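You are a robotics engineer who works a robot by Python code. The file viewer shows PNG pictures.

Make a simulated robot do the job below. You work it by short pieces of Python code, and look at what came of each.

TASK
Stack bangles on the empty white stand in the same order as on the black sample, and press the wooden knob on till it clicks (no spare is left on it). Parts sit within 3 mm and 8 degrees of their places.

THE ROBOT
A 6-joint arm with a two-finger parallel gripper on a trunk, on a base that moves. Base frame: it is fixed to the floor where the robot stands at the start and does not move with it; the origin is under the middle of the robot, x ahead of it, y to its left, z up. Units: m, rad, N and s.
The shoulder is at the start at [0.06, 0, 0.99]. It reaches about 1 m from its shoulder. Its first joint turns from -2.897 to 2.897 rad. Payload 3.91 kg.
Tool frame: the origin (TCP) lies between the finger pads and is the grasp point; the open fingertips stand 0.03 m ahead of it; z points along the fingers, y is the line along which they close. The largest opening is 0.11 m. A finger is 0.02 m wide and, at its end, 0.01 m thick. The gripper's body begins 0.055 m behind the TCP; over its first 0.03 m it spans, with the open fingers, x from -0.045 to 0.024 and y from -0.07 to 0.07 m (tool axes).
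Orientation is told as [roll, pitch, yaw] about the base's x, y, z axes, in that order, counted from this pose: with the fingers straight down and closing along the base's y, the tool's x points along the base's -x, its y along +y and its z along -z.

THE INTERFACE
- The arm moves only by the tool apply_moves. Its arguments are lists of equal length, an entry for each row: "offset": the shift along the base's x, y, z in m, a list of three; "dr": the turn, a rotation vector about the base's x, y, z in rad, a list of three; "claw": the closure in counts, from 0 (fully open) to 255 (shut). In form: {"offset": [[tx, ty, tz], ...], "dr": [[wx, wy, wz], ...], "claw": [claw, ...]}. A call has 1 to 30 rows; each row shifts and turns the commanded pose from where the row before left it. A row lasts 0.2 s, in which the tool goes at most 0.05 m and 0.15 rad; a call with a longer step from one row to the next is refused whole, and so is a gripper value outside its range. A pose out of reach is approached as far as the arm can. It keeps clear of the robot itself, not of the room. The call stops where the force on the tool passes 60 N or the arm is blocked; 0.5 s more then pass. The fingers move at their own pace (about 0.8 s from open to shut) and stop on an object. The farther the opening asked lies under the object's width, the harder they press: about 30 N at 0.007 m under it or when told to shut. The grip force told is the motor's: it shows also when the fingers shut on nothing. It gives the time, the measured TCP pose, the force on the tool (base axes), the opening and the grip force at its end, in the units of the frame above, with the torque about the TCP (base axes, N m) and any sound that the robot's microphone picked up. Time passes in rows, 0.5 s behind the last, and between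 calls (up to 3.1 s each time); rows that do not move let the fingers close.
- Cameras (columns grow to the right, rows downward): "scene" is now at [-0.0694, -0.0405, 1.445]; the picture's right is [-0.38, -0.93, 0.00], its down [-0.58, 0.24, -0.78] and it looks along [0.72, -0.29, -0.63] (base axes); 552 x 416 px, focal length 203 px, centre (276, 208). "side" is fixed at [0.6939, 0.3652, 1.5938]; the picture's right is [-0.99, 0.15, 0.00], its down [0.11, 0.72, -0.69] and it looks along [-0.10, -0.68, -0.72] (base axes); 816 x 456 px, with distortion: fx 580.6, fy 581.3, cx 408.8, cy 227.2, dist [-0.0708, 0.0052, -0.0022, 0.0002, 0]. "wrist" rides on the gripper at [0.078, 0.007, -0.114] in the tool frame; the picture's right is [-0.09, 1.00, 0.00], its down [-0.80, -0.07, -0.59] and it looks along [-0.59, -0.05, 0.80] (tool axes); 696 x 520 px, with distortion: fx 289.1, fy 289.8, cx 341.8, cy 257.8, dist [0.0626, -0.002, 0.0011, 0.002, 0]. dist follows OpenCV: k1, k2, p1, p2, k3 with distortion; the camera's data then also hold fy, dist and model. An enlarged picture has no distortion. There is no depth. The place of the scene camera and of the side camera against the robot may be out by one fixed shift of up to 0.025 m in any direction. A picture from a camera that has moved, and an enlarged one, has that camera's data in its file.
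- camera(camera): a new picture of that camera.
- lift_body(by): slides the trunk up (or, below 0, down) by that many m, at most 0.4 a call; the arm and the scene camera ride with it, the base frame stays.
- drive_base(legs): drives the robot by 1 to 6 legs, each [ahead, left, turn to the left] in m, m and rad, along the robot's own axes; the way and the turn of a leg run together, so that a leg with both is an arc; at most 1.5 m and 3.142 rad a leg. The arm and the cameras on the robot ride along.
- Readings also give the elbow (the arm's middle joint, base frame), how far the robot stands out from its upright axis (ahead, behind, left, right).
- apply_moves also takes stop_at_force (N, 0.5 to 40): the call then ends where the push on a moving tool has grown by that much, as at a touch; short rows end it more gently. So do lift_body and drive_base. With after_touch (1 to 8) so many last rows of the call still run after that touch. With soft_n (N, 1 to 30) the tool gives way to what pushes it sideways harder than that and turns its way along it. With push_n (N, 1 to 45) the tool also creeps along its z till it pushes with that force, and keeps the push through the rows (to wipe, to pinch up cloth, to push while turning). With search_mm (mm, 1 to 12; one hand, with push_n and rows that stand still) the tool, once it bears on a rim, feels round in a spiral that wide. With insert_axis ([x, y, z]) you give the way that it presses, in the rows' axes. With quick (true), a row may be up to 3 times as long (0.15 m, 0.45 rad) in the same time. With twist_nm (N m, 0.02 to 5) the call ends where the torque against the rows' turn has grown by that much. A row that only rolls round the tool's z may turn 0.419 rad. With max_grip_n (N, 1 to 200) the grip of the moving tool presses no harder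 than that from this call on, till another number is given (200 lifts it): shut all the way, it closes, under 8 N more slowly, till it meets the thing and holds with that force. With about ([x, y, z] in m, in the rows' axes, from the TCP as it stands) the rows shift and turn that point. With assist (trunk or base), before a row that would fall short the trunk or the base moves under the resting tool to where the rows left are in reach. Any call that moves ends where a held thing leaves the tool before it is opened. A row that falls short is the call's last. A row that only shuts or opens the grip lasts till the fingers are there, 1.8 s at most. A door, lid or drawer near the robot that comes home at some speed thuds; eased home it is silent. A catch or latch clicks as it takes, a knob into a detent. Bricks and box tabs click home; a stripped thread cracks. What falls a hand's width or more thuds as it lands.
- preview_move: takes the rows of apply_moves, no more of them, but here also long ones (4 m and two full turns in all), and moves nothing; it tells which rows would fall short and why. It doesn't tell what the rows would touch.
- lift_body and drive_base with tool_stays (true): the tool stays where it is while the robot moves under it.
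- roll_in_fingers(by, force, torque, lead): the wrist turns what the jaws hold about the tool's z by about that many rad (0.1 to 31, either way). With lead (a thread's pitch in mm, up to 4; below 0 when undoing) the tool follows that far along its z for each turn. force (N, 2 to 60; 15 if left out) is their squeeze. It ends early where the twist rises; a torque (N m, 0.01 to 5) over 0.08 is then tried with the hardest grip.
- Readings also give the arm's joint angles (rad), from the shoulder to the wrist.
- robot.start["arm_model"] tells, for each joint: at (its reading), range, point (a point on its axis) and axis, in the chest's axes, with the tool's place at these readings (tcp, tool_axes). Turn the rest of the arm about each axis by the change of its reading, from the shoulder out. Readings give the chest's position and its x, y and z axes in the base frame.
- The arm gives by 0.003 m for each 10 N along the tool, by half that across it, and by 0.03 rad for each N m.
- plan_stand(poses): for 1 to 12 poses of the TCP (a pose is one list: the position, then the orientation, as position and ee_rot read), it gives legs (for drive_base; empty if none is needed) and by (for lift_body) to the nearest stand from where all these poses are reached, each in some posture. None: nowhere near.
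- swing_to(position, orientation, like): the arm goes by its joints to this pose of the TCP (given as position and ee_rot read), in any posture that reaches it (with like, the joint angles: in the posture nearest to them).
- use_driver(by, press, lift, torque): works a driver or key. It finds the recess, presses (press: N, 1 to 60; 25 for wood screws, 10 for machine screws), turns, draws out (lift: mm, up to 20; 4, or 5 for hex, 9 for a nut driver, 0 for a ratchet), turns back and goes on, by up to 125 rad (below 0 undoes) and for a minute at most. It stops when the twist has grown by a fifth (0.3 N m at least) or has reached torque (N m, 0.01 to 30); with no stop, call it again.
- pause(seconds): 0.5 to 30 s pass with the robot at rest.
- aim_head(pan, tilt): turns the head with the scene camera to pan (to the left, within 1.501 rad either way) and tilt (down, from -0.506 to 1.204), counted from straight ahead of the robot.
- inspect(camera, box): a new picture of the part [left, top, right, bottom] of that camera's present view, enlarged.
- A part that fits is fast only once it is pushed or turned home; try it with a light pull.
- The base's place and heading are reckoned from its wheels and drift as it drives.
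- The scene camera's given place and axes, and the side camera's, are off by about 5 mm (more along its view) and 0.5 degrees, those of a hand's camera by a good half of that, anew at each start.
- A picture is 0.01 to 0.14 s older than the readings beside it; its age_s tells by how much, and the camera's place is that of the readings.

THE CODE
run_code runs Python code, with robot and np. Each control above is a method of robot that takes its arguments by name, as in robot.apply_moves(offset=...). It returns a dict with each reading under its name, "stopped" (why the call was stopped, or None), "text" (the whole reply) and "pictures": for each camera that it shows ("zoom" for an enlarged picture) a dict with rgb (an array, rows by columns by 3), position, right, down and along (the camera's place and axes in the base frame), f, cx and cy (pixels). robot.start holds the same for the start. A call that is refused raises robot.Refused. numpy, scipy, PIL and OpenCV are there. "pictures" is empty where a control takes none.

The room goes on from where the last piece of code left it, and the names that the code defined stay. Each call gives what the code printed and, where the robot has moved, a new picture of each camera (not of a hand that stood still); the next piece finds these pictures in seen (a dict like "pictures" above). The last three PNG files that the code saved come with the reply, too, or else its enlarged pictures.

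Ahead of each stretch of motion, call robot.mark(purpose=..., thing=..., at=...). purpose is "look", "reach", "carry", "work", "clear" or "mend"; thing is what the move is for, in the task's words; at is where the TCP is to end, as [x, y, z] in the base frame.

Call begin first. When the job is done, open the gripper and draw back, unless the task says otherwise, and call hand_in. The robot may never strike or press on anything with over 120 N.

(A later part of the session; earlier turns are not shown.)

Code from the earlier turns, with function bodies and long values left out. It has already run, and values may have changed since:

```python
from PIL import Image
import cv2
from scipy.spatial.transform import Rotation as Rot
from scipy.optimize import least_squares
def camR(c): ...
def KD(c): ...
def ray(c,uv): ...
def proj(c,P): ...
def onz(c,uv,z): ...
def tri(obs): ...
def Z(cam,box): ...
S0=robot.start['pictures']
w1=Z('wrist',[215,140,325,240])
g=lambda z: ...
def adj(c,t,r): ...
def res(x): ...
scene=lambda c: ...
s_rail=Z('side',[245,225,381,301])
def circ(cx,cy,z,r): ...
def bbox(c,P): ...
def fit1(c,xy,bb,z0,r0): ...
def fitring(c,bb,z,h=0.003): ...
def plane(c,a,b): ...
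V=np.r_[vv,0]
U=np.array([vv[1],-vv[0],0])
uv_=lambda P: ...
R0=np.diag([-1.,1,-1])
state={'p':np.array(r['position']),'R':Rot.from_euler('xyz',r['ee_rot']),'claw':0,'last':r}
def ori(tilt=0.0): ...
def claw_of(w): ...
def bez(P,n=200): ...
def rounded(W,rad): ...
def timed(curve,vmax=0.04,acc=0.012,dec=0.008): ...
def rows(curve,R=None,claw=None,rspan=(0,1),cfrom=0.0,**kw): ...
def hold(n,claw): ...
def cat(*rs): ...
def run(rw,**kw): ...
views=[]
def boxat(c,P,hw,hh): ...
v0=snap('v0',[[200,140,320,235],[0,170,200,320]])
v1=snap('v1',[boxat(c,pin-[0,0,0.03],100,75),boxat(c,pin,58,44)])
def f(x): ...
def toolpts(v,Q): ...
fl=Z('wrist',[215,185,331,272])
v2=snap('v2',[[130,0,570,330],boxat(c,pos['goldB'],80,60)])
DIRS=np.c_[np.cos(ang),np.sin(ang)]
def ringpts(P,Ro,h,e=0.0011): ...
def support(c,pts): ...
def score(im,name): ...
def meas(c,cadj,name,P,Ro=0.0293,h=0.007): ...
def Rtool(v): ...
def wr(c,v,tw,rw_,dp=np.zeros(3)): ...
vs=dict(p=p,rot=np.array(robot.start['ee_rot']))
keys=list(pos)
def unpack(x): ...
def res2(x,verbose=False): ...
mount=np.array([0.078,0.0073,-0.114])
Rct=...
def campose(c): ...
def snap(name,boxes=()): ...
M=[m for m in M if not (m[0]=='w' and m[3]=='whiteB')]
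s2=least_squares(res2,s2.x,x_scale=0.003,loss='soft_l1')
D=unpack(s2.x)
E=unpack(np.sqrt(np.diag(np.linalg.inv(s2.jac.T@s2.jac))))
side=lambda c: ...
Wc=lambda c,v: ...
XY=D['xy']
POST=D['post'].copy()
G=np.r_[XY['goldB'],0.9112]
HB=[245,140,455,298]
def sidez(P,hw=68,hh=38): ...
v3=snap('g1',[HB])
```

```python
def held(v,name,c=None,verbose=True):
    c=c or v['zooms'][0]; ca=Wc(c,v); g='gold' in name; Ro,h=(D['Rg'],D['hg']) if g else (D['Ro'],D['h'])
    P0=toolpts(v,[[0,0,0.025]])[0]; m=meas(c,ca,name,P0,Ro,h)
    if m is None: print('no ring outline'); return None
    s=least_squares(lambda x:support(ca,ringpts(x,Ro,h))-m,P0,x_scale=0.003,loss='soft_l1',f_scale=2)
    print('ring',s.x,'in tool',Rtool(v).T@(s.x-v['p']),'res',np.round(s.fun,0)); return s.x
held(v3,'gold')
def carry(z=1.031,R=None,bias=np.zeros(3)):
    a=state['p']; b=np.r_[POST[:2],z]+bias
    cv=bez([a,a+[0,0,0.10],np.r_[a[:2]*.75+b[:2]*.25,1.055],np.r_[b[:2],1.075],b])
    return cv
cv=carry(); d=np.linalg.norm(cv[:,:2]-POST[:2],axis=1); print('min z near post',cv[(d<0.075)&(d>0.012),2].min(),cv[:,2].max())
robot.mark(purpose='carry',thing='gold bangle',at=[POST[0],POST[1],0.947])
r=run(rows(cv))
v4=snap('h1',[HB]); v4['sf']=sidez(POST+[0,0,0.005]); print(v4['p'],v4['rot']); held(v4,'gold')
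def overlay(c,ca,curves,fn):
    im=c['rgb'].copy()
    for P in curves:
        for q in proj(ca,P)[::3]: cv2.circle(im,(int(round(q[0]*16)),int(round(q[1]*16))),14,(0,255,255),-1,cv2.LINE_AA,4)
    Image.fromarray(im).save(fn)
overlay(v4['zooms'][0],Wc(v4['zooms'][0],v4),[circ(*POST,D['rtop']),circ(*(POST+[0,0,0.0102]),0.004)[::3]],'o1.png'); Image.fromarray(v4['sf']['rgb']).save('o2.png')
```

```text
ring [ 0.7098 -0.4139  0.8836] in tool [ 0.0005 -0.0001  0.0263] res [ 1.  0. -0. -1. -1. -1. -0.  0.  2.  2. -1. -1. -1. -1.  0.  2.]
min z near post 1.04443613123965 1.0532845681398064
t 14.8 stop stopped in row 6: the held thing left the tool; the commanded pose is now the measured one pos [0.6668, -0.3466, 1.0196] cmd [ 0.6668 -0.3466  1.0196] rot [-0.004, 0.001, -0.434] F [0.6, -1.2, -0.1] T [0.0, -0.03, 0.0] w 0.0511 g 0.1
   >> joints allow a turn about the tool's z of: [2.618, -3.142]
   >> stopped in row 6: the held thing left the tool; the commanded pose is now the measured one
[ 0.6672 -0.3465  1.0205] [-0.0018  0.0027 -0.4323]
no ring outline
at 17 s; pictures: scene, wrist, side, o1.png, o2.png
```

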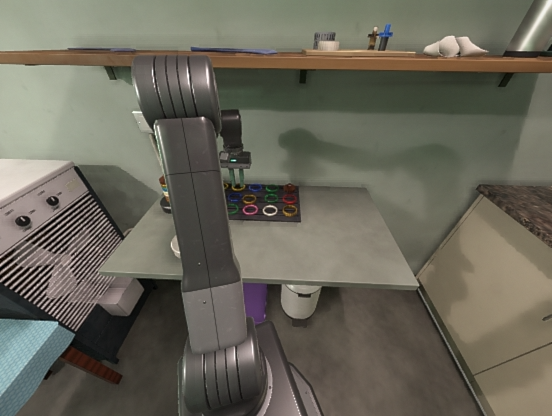

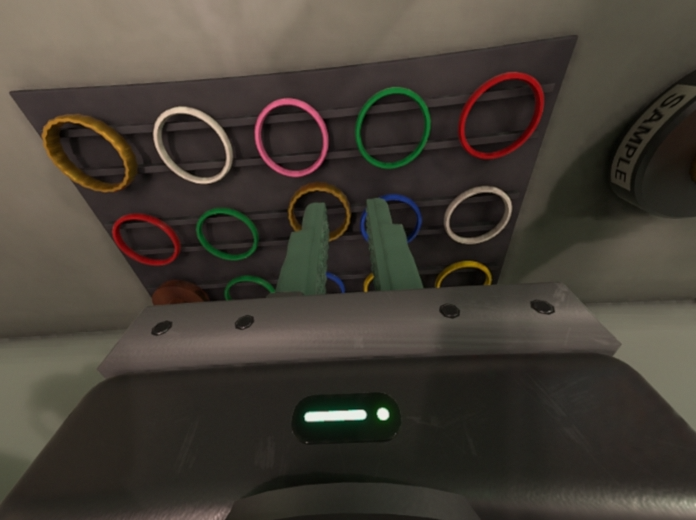

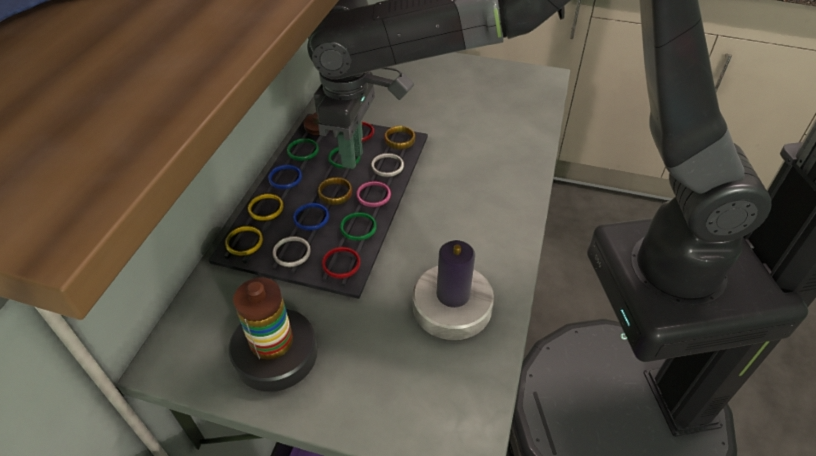

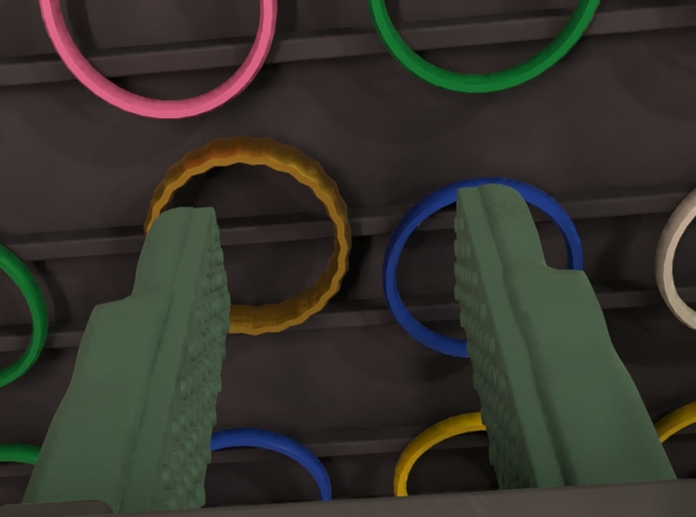

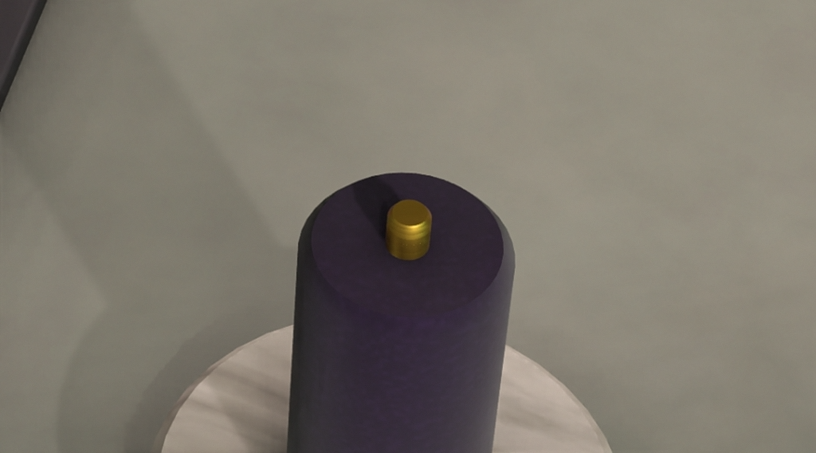

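```python
print(r['text'])
sg=sidez(np.r_[XY['goldB'],0.885]+[-0.012,0.012,0])
wg=Z('wrist',[262,168,378,255])
sall=Z('side',[200,100,440,300])
def locate(c,ca,k,z=None,P0=None):
    g='gold' in k; Ro,h=(D['Rg'],D['hg']) if g else (D['Ro'],D['h']); P0=np.r_[XY[k],D['zr']+h/2] if P0 is None else P0
    m=meas(c,ca,k,P0,Ro,h)
    if m is None: return None
    if z=='free': s=least_squares(lambda x:support(ca,ringpts(x,Ro,h))-m,P0,x_scale=0.003,loss='soft_l1'); return s.x,np.abs(s.fun).max()
    s=least_squares(lambda x:support(ca,ringpts(np.r_[x,P0[2]],Ro,h))-m,P0[:2],x_scale=0.003,loss='soft_l1'); return s.x,np.abs(s.fun).max()
for k in keys:
    o=locate(sall,side(sall),k); print(k,o and (o[0]-XY[k],o[1]))
for k in ('greenA','pink','whiteA','redA','goldA','redB','greenB'):
    print(k,locate(v4['full'],Wc(v4['full'],v4),k,'free'),XY[k])
print(locate(v3['full'],Wc(v3['full'],v3),'blueB','free'))
```

```text
time_s: 14.8
position: [0.6668, -0.3466, 1.0196]
ee_rot: [-0.004, 0.001, -0.434]
contact_force: [0.6, -1.2, -0.1]
wrist_torque: [0.0, -0.03, 0.0]
gripper_width: 0.0511
finger_force: 0.1
joint angles: [0.166, 0.661, 0.0, 1.152, -0.002, 1.33, 0.269]
elbow: [0.3443, -0.2238, 1.3585]
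joints allow a turn about the tool's z of: [2.618, -3.142]
trunk travel left (down, up): [-0.405, 0.135]
robot x, y, heading: [0.0632, -0.1892, -0.0]
stands out: [0.658, 0.28, 0.28, 0.28]
chest position: [0.064, -0.1894, 0.9907]
chest axes: [[1.0, -0.0001, -0.0016], [0.0001, 1.0, 0.0005], [0.0016, -0.0005, 1.0]]
head pan, tilt: [-0.386, 0.679]
stopped in row 6: the held thing left the tool; the commanded pose is now the measured one
redA (array([ 0.0001, -0.0002]), np.float64(0.8124515642718393))
greenA (array([-0., -0.]), np.float64(0.8812351780696872))
pink (array([-0.0002, -0.0005]), np.float64(1.5520688786023982))
whiteA (array([-0.    , -0.0004]), np.float64(0.9195438383985675))
goldA (array([-0.0001, -0.0009]), np.float64(1.0351556939153852))
whiteB (array([ 0.0001, -0.    ]), np.float64(0.8778958699692225))
blueB (array([0.0002, 0.0003]), np.float64(0.6220245246347673))
goldB None
greenB None
redB None
yel1 (array([-0.0001,  0.0003]), np.float64(1.0595049355860056))
yel2 (array([0., 0.]), np.float64(0.5778200546820926))
blueC (array([ 0.0001, -0.0005]), np.float64(0.5988194744335829))
greenC (array([ 0.0002, -0.0004]), np.float64(0.45835172092353105))
greenA (array([ 0.6669, -0.3049,  0.8864]), np.float64(0.48486287881334533)) [ 0.6677 -0.304 ]
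pink (array([ 0.6335, -0.3787,  0.8855]), np.float64(0.47078535820594425)) [ 0.6336 -0.3787]
whiteA (array([ 0.6001, -0.4522,  0.8858]), np.float64(0.49778594798519293)) [ 0.5996 -0.453 ]
redA (array([ 0.6999, -0.2316,  0.8862]), np.float64(0.29867016145215075)) [ 0.7015 -0.2292]
goldA None [ 0.5658 -0.5279]
redB (array([ 0.6427, -0.5584,  0.8881]), np.float64(0.33702694458310134)) [ 0.643  -0.5627]
greenB (array([ 0.6764, -0.4862,  0.8866]), np.float64(0.5165805732931403)) [ 0.677 -0.488]
(array([ 0.7446, -0.3382,  0.8791]), np.float64(2.280391661969759))
at 18 s; pictures: 055_zoom.png, 056_zoom.png, 057_zoom.png
```

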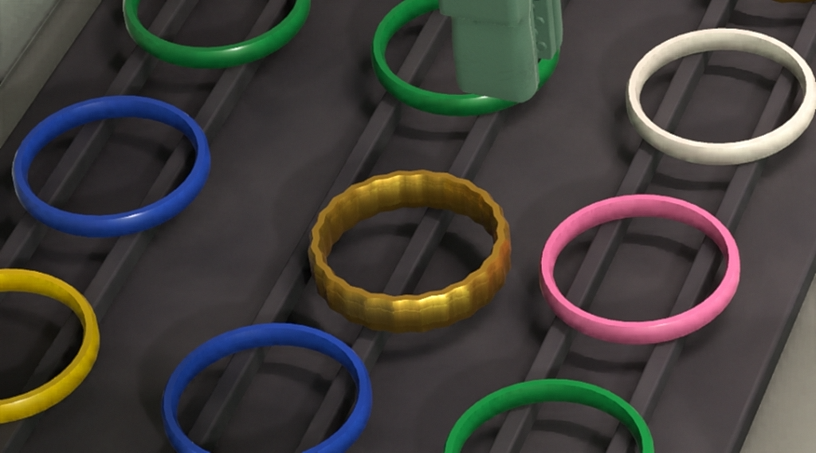

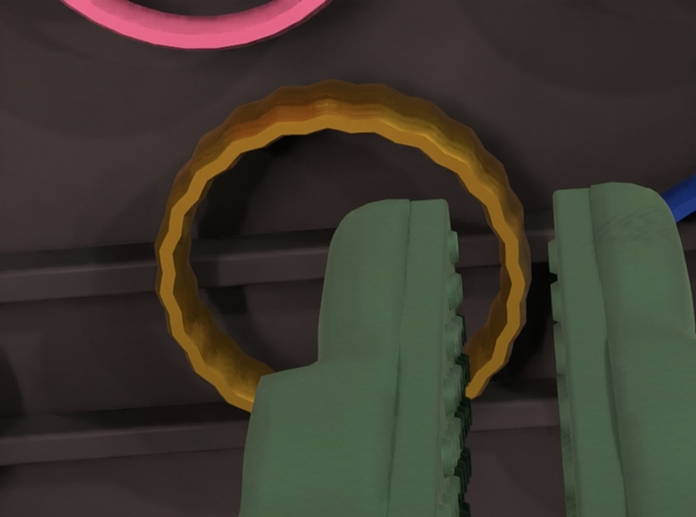

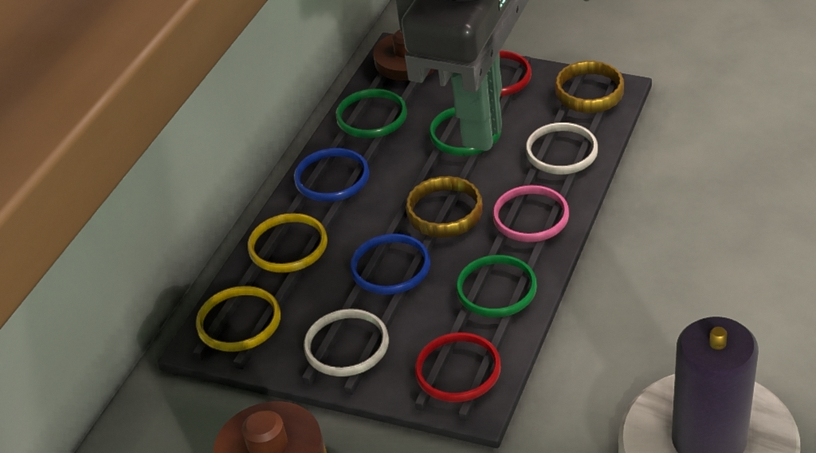

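```python
def fit_tilt(obs_,P0,Ro,h):
    def pts(x): return Rot.from_rotvec([x[3],x[4],0]).apply(ringpts([0,0,0],Ro,h))+x[:3]
    s=least_squares(lambda x:np.concatenate([(support(ca,pts(x))-m)[mask] for ca,m,mask in obs_]),np.r_[P0,0,0],x_scale=[.003]*3+[.05]*2,loss='soft_l1'); return s.x,np.round(s.fun,1)
P0=onz(side(sg),(410,251),0.885)[0]; m=meas(sg,side(sg),'gold',P0,D['Rg'],D['hg'])
yy,xx=np.nonzero((score(wg['rgb'],'gold')>0)&(np.arange(517)[:,None]>65)); mw=(np.c_[xx,yy]@DIRS.T).max(0)
mask=np.zeros(16,bool); mask[[0,1,7,8,9,10,11,12,13,14,15]]=True
o=fit_tilt([(side(sg),m,np.ones(16,bool)),(Wc(wg,v4),mw,mask)],P0,D['Rg'],D['hg']); print(o, uv_(o[0][:3])-uv_(np.r_[XY['goldB'],0]))
im=Image.fromarray(s_rail['rgb']).crop((440,270,720,450)).resize((1120,720),Image.BICUBIC); Image.fromarray(np.clip(np.array(im)*2.2,0,255).astype(np.uint8)).save('r.png')
c=side(s_rail); a_=onz(c,(592,347),0.8785)[0]; print([(h,(proj(c,a_-[0,0,h])[0]-[440,270])*4) for h in (0,0.006,0.008)])
print(uv_(a_),uv_(np.r_[XY['redA'],0]))
```

```text
(array([ 0.6999, -0.3942,  0.8848,  0.0078, -0.022 ]), array([ 1.7,  1.5,  2.1,  1.5,  0.3, -0.2, -0.1,  1.1, -1. , -0.6, -0.4, -0.1, -0.7, -0.4,  0.4,  0.4,  5. ,  2.8,  0.5,  1.2,  2.1, -0.5, -0.9, -0.7, -0.6,
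       -1.5,  0.3])) [[-0.018   0.0133  0.8848]]
[(0, array([608., 308.])), (0.006, array([615.6312, 365.4528])), (0.008, array([618.1585, 384.4798]))]
[[0.7162 0.1202 0.8785]] [[0.7331 0.0845 0.    ]]
at 18 s; pictures: r.png
```

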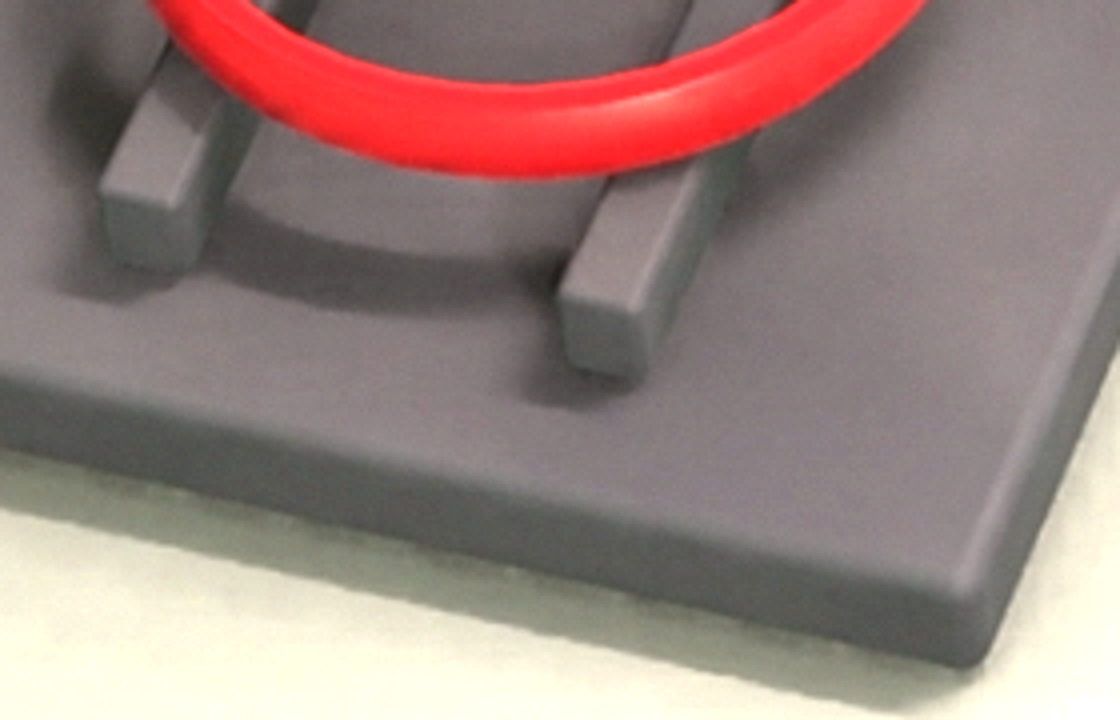

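```python
ZG=0.9038; OPEN=claw_of(0.072)
G=np.r_[XY['goldA'],ZG]
robot.mark(purpose='mend',thing='gold bangle',at=G.tolist())
a_=state['p']
cv=np.r_[bez([a_,np.r_[G[:2],0.99],G+[0,0,0.025]]),G[None]]
r=run(cat(rows(cv,R=ori(),claw=OPEN,dec=0.006),hold(1,OPEN)),max_grip_n=22)
v5=snap('pre2',[HB]); print(v5['p'],v5['rot']); held(v5,'gold'); _=sidez(G-[0,0,0.02])
```

```text
t 20.4 stop None pos [0.5676, -0.5271, 0.9029] cmd [ 0.5658 -0.5279  0.9038] rot [-0.002, 0.003, -0.434] F [0.8, 0.1, -0.3] T [0.0, 0.04, 0.0] w 0.0719 g 0.1
   >> joints allow a turn about the tool's z of: [2.967, -2.793]
[ 0.5668 -0.5285  0.903 ] [-0.0028  0.006  -0.434 ]
ring [ 0.5654 -0.5284  0.8839] in tool [ 0.0012 -0.0004  0.0191] res [-1.  0.  0. -0. -0. -0.  0. -1. -0.  3. -0. -0. -0. -1. -0.  2.]
at 20 s; pictures: scene, wrist, side, 060_zoom.png, 061_zoom.png
```

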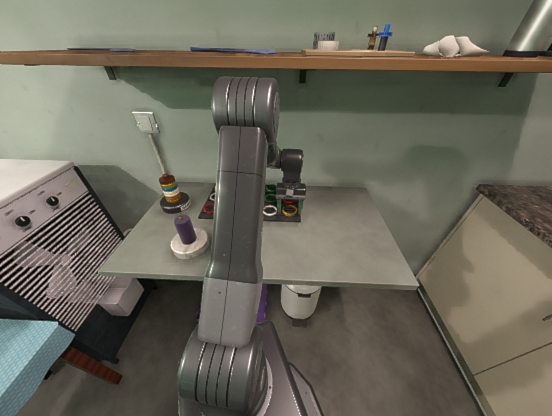

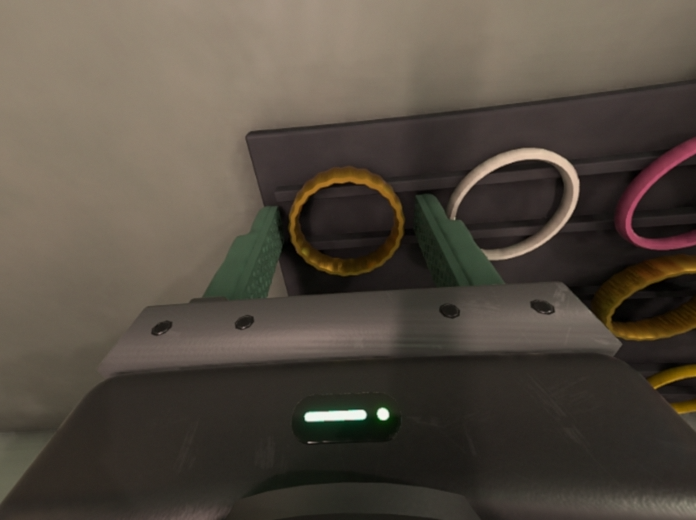

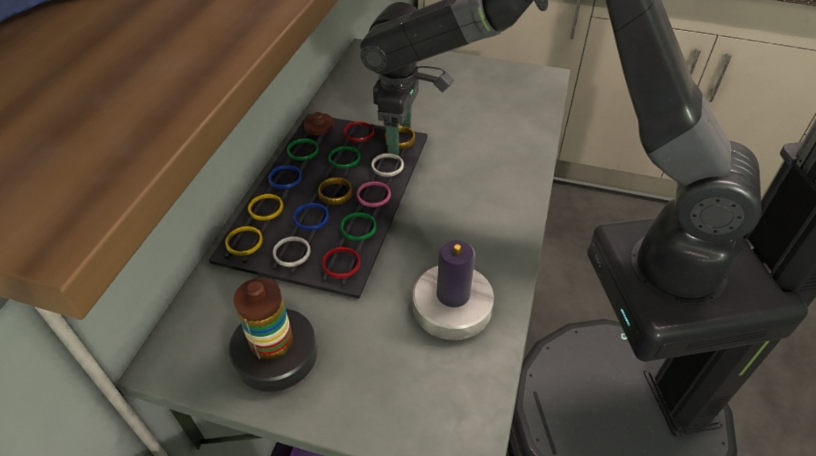

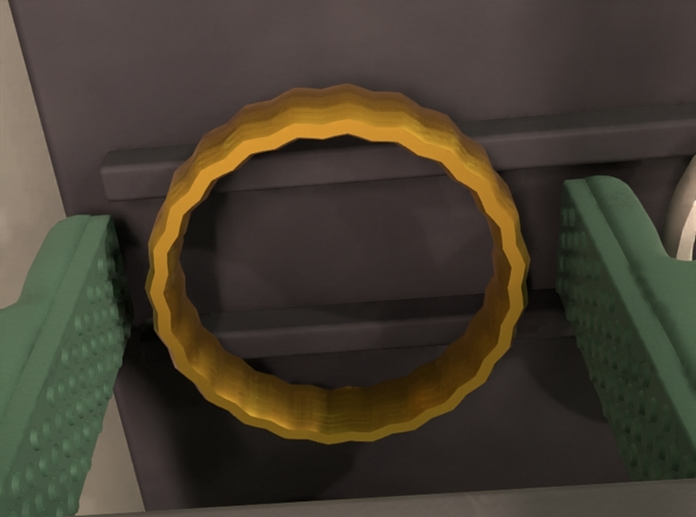

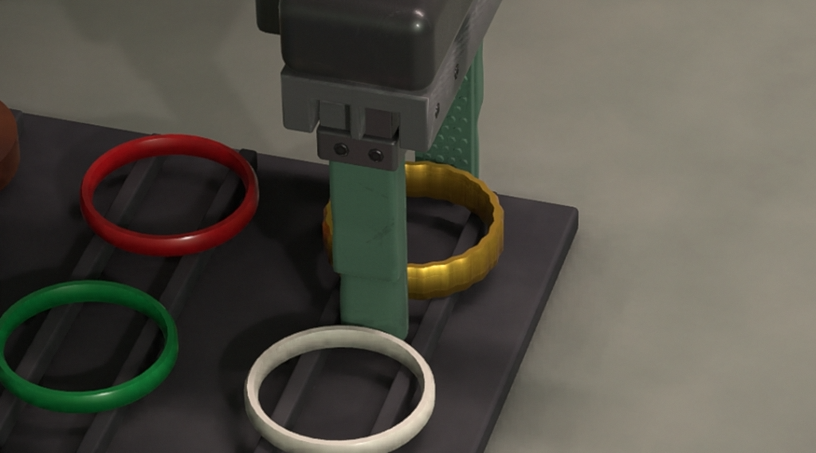

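```python
r=run(cat(hold(1,255),hold(1,255)))
v6=snap('g2',[HB]); held(v6,'gold')
robot.mark(purpose='carry',thing='gold bangle',at=[POST[0],POST[1],0.947])
r=run(rows(bez([state['p'],state['p']+[0,0,0.02]]),acc=0.005))
v7=snap('l2',[HB]); held(v7,'gold'); _=sidez(G-[0,0,0.01])
v8=snap('l2b',[HB]); held(v8,'gold')
```

```text
t 21.9 stop None pos [0.5676, -0.5273, 0.9028] cmd [ 0.5658 -0.5279  0.9038] rot [0.0, 0.005, -0.436] F [0.5, -0.6, 0.1] T [0.01, 0.0, 0.0] w 0.0587 g 17.8
   >> mean force: [-0.13, 0.16, -0.23]
   >> joints allow a turn about the tool's z of: [2.967, -2.793]
ring [ 0.5662 -0.5275  0.883 ] in tool [ 0.0013 -0.      0.0187] res [ 1.  0. -0. -1. -1. -1.  0. -0.  1.  2. -1. -1. -1. -1.  0.  2.]
t 23.0 stop None pos [0.5667, -0.5285, 0.9244] cmd [ 0.5658 -0.5279  0.9238] rot [0.0, 0.003, -0.436] F [-0.5, -0.6, 0.1] T [0.01, -0.02, 0.01] w 0.0587 g 18.0
   >> joints allow a turn about the tool's z of: [2.967, -2.793]
no ring outline
no ring outline
at 23 s; pictures: scene, wrist, side, 068_zoom.png, 069_zoom.png, 071_zoom.png
```

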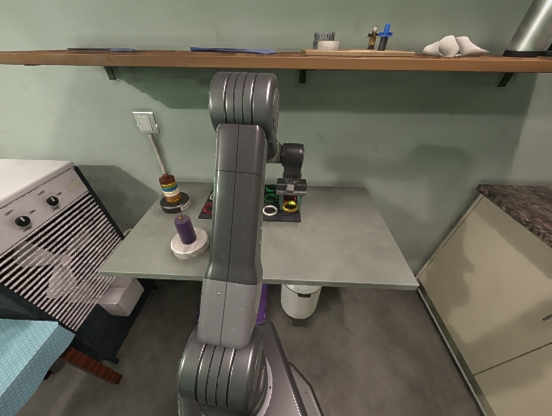

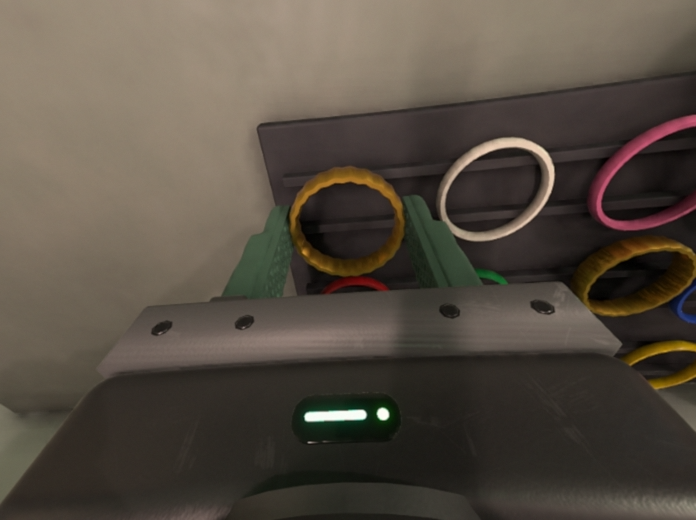

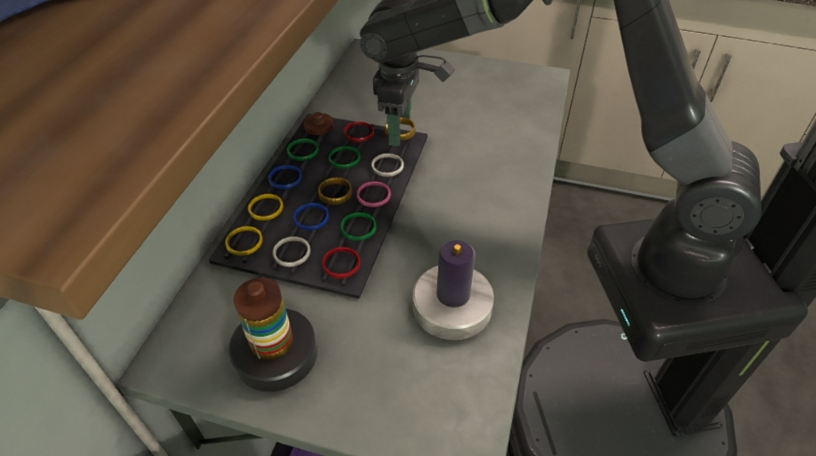

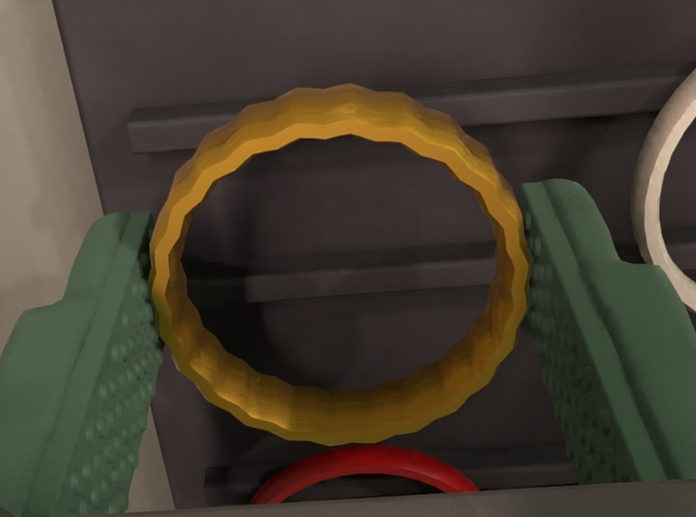

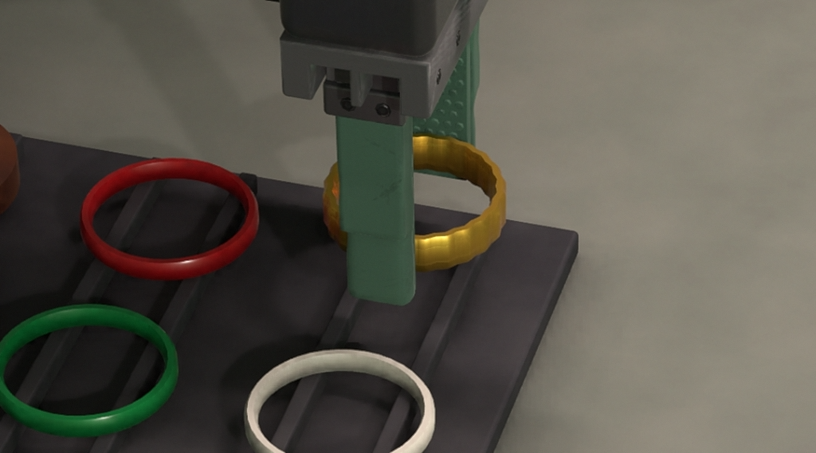

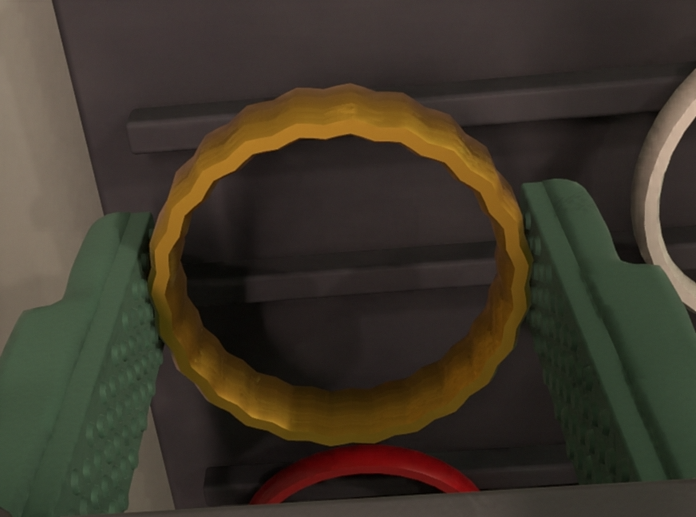

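```python
def carry(b,up=0.10):
    a=state['p']; cv=bez([a,a+[0,0,up],np.r_[a[:2]*.75+b[:2]*.25,1.055],np.r_[b[:2],1.075],b])
    d=np.linalg.norm(cv[:,:2]-POST[:2],axis=1); print('min z near post',cv[(d<0.075)&(d>0.012),2].min(),'max',cv[:,2].max()); return cv
def hoverlook(tag,name):
    v=snap(tag,[HB]); v['sf']=sidez(POST+[0,0,0.005]); print(v['p'],v['rot']); v['ring']=held(v,name)
    overlay(v['zooms'][0],Wc(v['zooms'][0],v),[circ(*POST,D['rtop']),circ(*(POST+[0,0,0.0102]),0.004)[::3]],'o1.png'); Image.fromarray(v['sf']['rgb']).save('o2.png'); return v
r=run(rows(carry(np.r_[POST[:2],1.026]+0.0013*U,up=0.08),acc=0.008))
if not r['stopped']: v9=hoverlook('h2','gold')
```

```text
min z near post 1.0398148085057337 max 1.0515322254535329
t 27.3 stop None pos [0.5446, -0.1323, 1.0294] cmd [ 0.5435 -0.134   1.026 ] rot [-0.001, 0.003, -0.434] F [0.0, 0.0, 0.3] T [0.03, 0.01, 0.01] w 0.0587 g 18.2
   >> joints allow a turn about the tool's z of: [2.269, -3.665]
[ 0.544  -0.1341  1.0274] [-0.0001  0.0045 -0.4347]
no ring outline
at 27 s; pictures: scene, wrist, side, o1.png, o2.png
```

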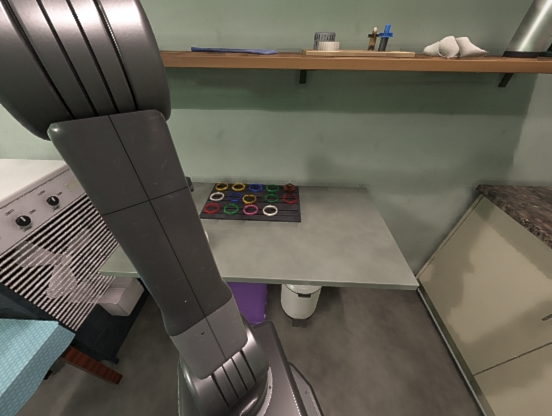

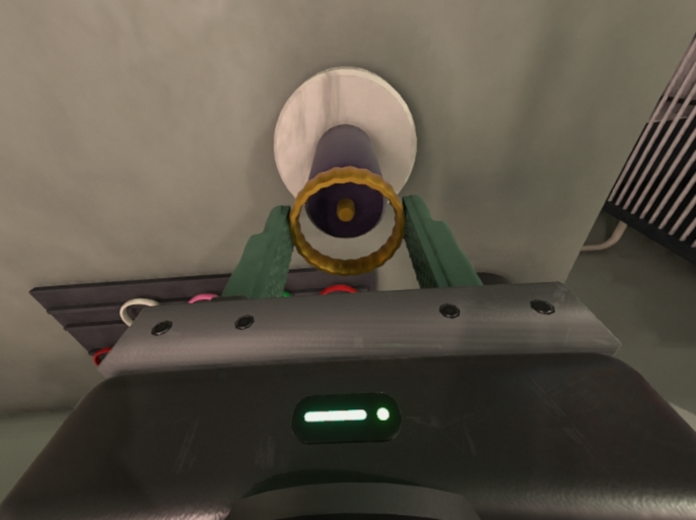

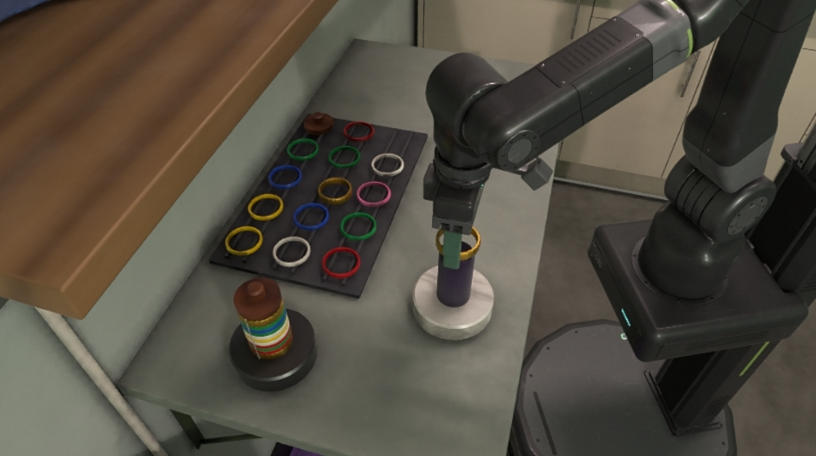

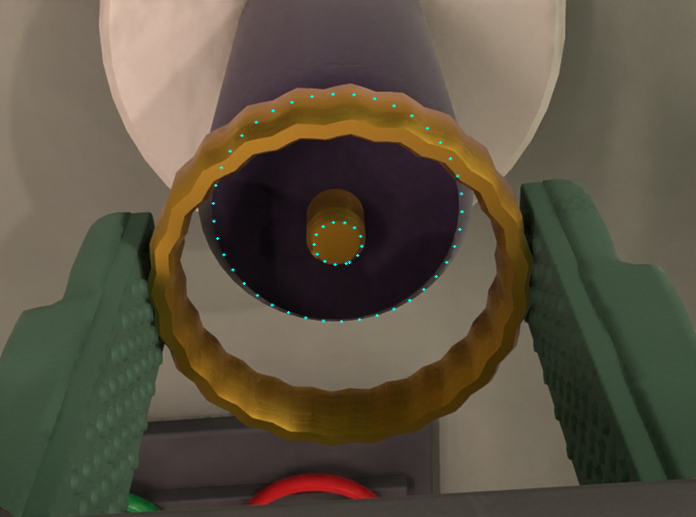

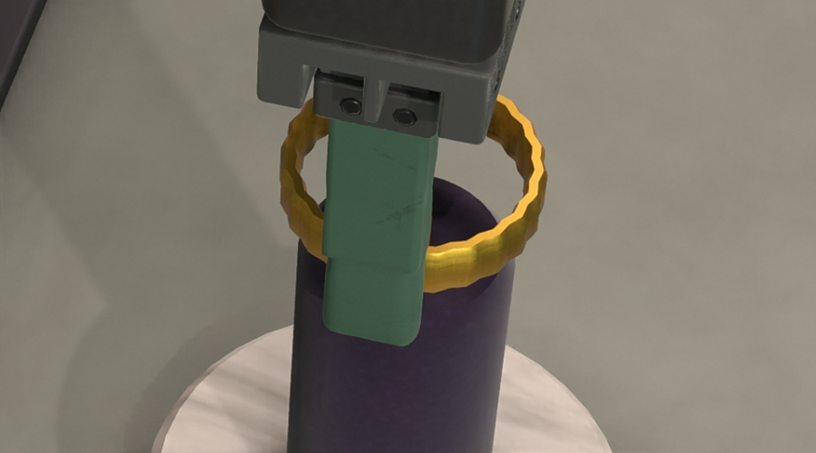

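```python
bb=bbox(side(v9['sf']),ringpts([POST[0],POST[1],1.008],D['Rg'],D['hg'])); print(bb,'seen 280,-,547.5,293')
if abs((bb[0]+bb[2])/2-413.7)<6:
    T=np.r_[POST[:2],0.947]+0.0008*U
    r=run(rows(bez([state['p'],T+[0,0,0.07],T+[0,0,0.04],T]),vmax=0.005,acc=0.005,dec=0.004),stop_at_force=5)
    v10=snap('in2',[HB]); _=sidez(POST-[0,0,0.06])
```

```text
[278.9731  69.2934 547.9518 299.8588] seen 280,-,547.5,293
t 31.1 stop None pos [0.5442, -0.1333, 0.9461] cmd [ 0.543  -0.1337  0.947 ] rot [0.0, 0.003, -0.435] F [0.1, 1.1, 0.3] T [0.01, -0.04, 0.02] w 0.0587 g 18.0
   >> joints allow a turn about the tool's z of: [2.269, -3.665]
at 31 s; pictures: scene, wrist, side, 080_zoom.png, 081_zoom.png
```

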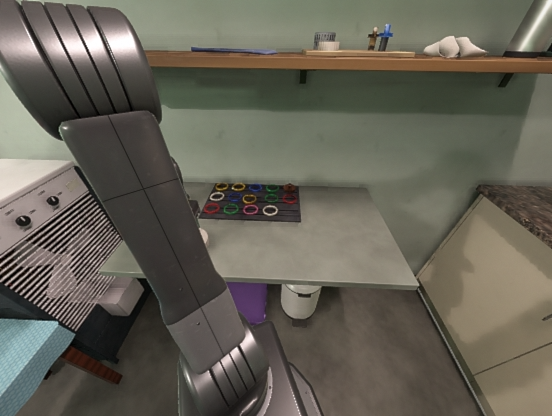

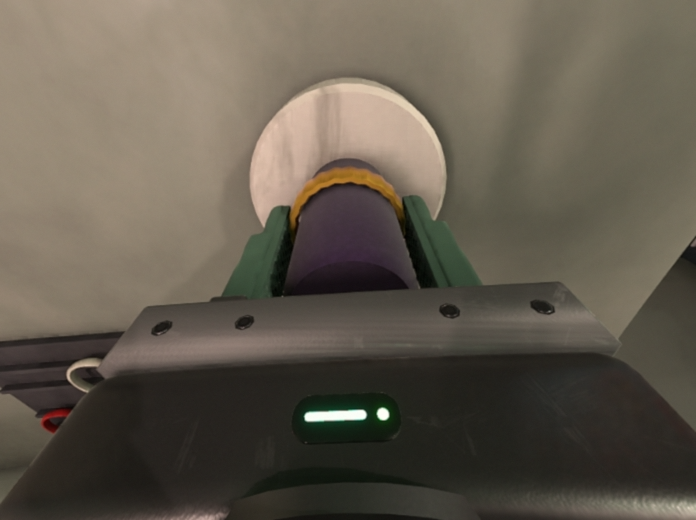

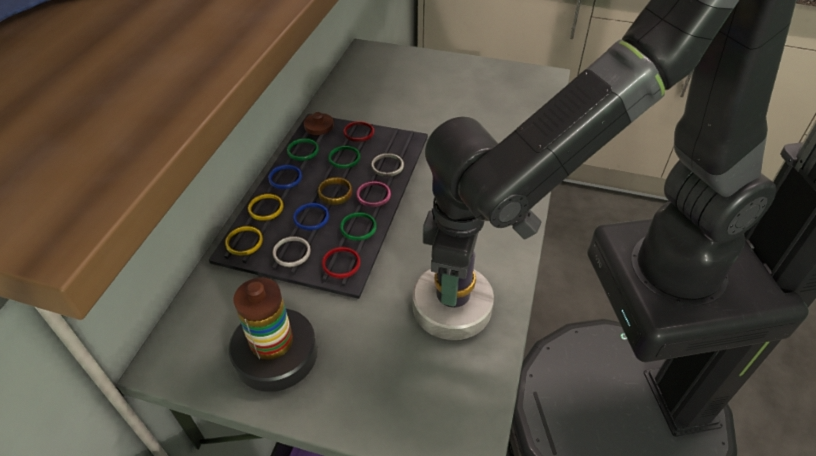

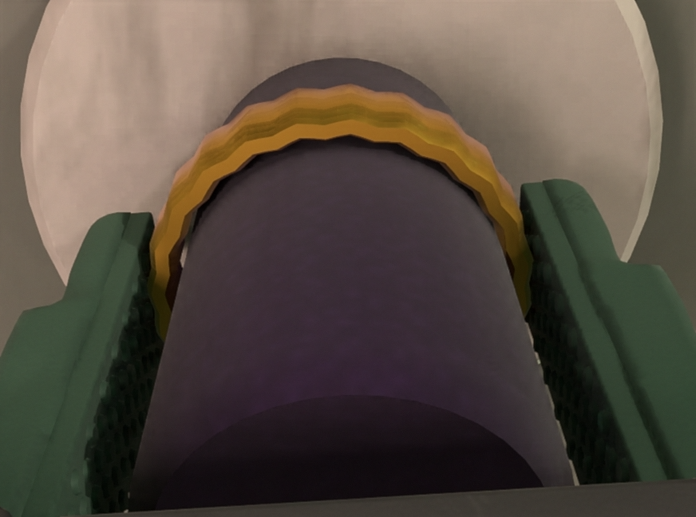

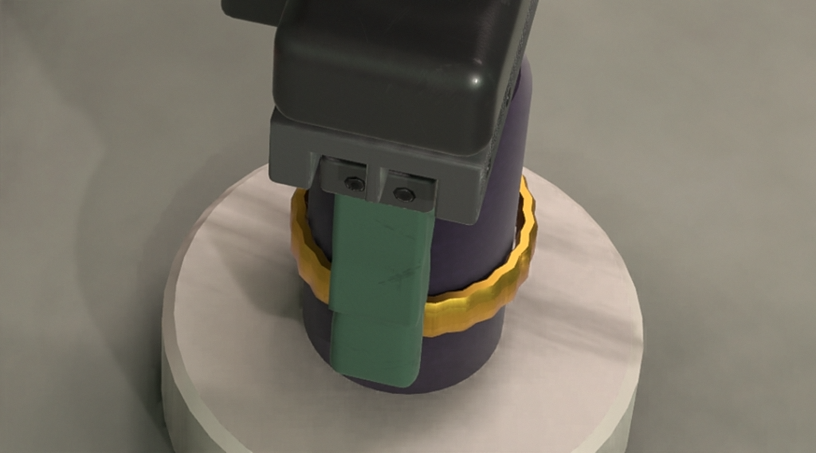

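```python
def clearance(cv,R=None,half=0.036):
    Rt=(R or ori()).as_matrix()@R0; Q=np.array([[x,y,z] for x in(-.01,0,.01) for y in(-half,half,-half-.012,half+.012) for z in (0.03,0.015,0,-0.02)])@Rt.T
    P=(cv[:,None]+Q[None]).reshape(-1,3); d=np.linalg.norm(P[:,:2]-POST[:2],axis=1)
    c1=np.hypot(np.maximum(d-0.025,0),np.maximum(P[:,2]-0.9875,0)); c2=np.hypot(np.maximum(d-0.005,0),np.maximum(P[:,2]-0.998,0))
    return min(c1.min(),c2.min())
def release(thing):
    robot.mark(purpose='clear',thing=thing,at=state['p'].tolist())
    return run(hold(1,OPEN))
def reach_curve(G):
    a=state['p']
    return np.r_[bez([a,np.r_[a[:2],max(1.03,a[2]+0.045)],np.r_[a[:2],max(1.03,a[2]+0.045)]+0.07*U,np.r_[G[:2],1.02],G+[0,0,0.025]]),G[None]]
def reach(k,thing,R=None,G=None):
    G=np.r_[XY[k],ZG]-0.0006*U if G is None else G
    cv=reach_curve(G); cl=clearance(cv); print('clearance',cl); assert cl>0.008
    rw=cat(rows(cv,R=R or ori(),claw=OPEN,rspan=(0.25,0.8),dec=0.006),hold(1,OPEN))
    pv=robot.preview_move(**rw)['text']; assert 'every row' in pv,pv
    robot.mark(purpose='reach',thing=thing,at=G.tolist())
    r=run(rw); v=snap('pre'+k,[HB]); v['ring']=held(v,k); return v
def held(v,name,c=None):
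    c=c or v['zooms'][0]; ca=Wc(c,v); g='gold' in name; Ro,h=(D['Rg'],D['hg']) if g else (D['Ro'],D['h'])
    P0=toolpts(v,[[0,0,0.022]])[0]; m=meas(c,ca,name,P0,Ro,h)
    if m is None: print('no ring outline'); return None
    s=least_squares(lambda x:support(ca,ringpts(x,Ro,h))-m,P0,x_scale=0.003,loss='cauchy',f_scale=2)
    v['intool']=Rtool(v).T@(s.x-v['p']); v['rel']=s.x-v['p']
    print('ring',s.x,'in tool',v['intool'],'res',np.round(s.fun,0)); return s.x
r=release('gold bangle')
v=reach('redA','red bangle')
st=sidez(POST-[0,0,0.05],76,43)
```

```text
t 31.9 stop None pos [0.5422, -0.1333, 0.9463] cmd [ 0.543  -0.1337  0.947 ] rot [-0.002, 0.005, -0.435] F [0.0, -0.7, -0.3] T [0.01, 0.03, 0.02] w 0.0729 g 0.0
   >> mean force: [0.73, 0.24, -0.34]
   >> joints allow a turn about the tool's z of: [2.269, -3.665]
clearance 0.01071468983674332
t 34.8 stop None pos [0.7007, -0.2293, 0.903] cmd [ 0.701  -0.2289  0.9038] rot [-0.002, 0.005, -0.435] F [-0.1, 0.0, -0.3] T [0.02, -0.02, 0.0] w 0.0729 g 0.0
   >> joints allow a turn about the tool's z of: [2.443, -3.491]
ring [ 0.7004 -0.2292  0.8796] in tool [-0.0011  0.0001  0.0219] res [ 1.  0. -0.  0. -0. -1. -0.  1.  0.  1.  0. -0.  0. -1. -1.  1.]
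at 35 s; pictures: scene, wrist, side, 087_zoom.png, 088_zoom.png
```

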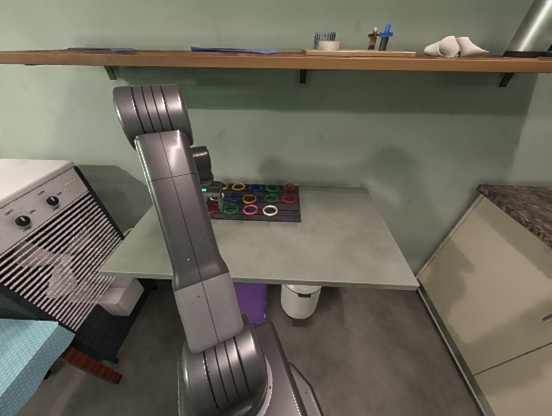

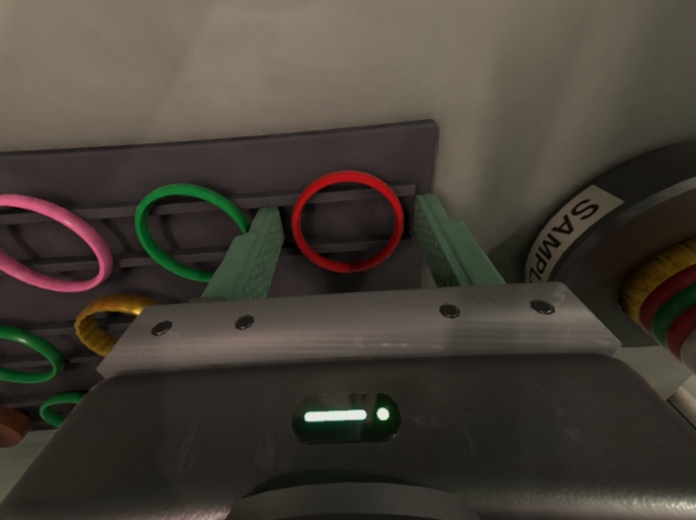

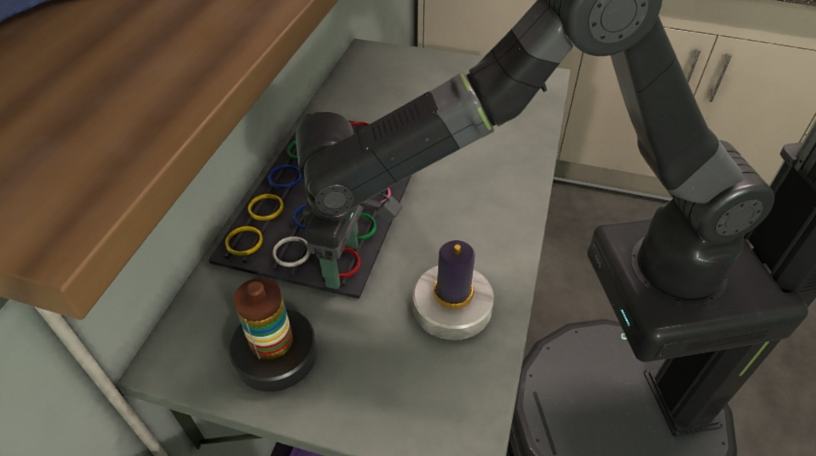

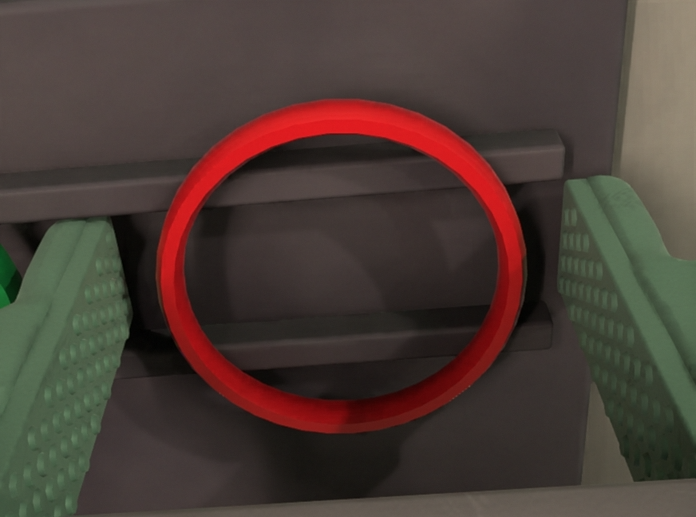

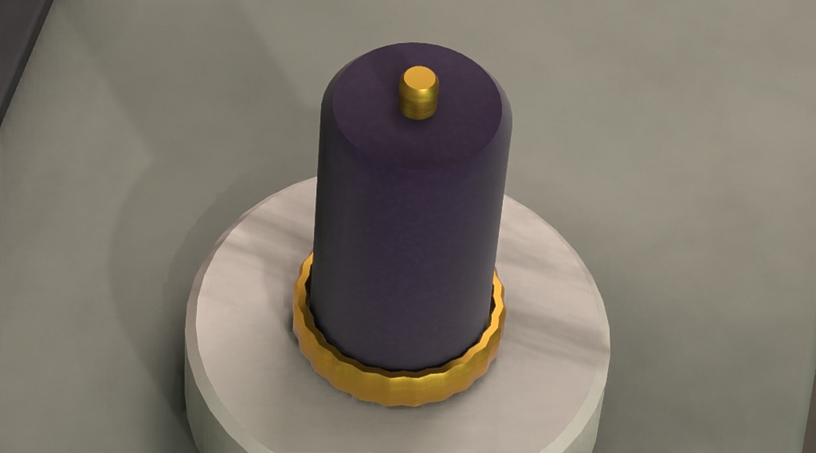

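```python
def grip(k):
    r=run(cat(hold(1,255),hold(1,255))); v=snap('g'+k,[HB]); v['ring']=held(v,k)
    assert 0.055<r['gripper_width']<0.062 and r['finger_force']>12
    return v
vg=grip('redA')
robot.mark(purpose='carry',thing='red bangle',at=[POST[0],POST[1],0.947])
r=run(rows(bez([state['p'],state['p']+[0,0,0.02]]),acc=0.005))
vl=snap('l',[HB]); held(vl,'red')
assert np.abs(vl['intool']-vg['intool']).max()<0.001
def carry(b,up=0.12):
    a=state['p']; cv=bez([a,np.r_[a[:2],1.02],np.r_[a[:2]*.85+b[:2]*.15,1.07],np.r_[b[:2],1.075],b])
    d=np.linalg.norm(cv[:,:2]-POST[:2],axis=1); mz=cv[(d<0.075)&(d>0.015),2].min(); print('min z near post',mz,'max',cv[:,2].max()); assert mz>1.034; return cv
off=vg['intool'][0]*U-vg['intool'][1]*V-0.0003*U
r=run(rows(carry(np.r_[POST[:2],1.024]+off),acc=0.008))
if not r['stopped']: vh=hoverlook('h3','red')
```

```text
t 36.4 stop None pos [0.7015, -0.2288, 0.9021] cmd [ 0.701  -0.2289  0.9038] rot [-0.004, -0.001, -0.434] F [-0.9, 0.1, -0.4] T [0.01, 0.02, 0.02] w 0.0585 g 17.6
   >> mean force: [-0.31, 0.0, 0.07]
   >> joints allow a turn about the tool's z of: [2.443, -3.491]
ring [ 0.7027 -0.23    0.8814] in tool [-0.0019 -0.      0.0223] res [ 3.  0. -0. -0.  0. -1. -1.  1.  2.  0. -0. -0.  0. -1. -1.  0.]
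t 37.7 stop None pos [0.7013, -0.2287, 0.9224] cmd [ 0.701  -0.2289  0.9238] rot [-0.004, -0.001, -0.434] F [-0.3, -0.3, -0.2] T [-0.02, -0.01, -0.01] w 0.0585 g 18.4
   >> joints allow a turn about the tool's z of: [2.443, -3.491]
ring [ 0.7031 -0.2299  0.9011] in tool [-0.0018 -0.      0.0221] res [ 3.  1. -0. -1. -0. -1. -1.  1.  2.  0. -0. -0.  0. -1. -1.  1.]
min z near post 1.047262046667841 max 1.0561880982726435
t 40.4 stop None pos [0.5401, -0.1301, 1.0256] cmd [ 0.5403 -0.1325  1.024 ] rot [-0.004, -0.003, -0.434] F [-0.6, 0.0, 0.0] T [0.02, 0.02, -0.02] w 0.0585 g 18.3
   >> joints allow a turn about the tool's z of: [2.269, -3.665]
[ 0.5414 -0.1302  1.0246] [-0.0032  0.0001 -0.4325]
ring [ 0.5431 -0.1312  1.0023] in tool [-0.002  -0.0001  0.0223] res [ 4.  1.  0. -0. -0. -1. -1.  1.  3.  0. -0. -0.  0. -1. -1.  0.]
at 40 s; pictures: scene, wrist, side, o1.png, o2.png
```

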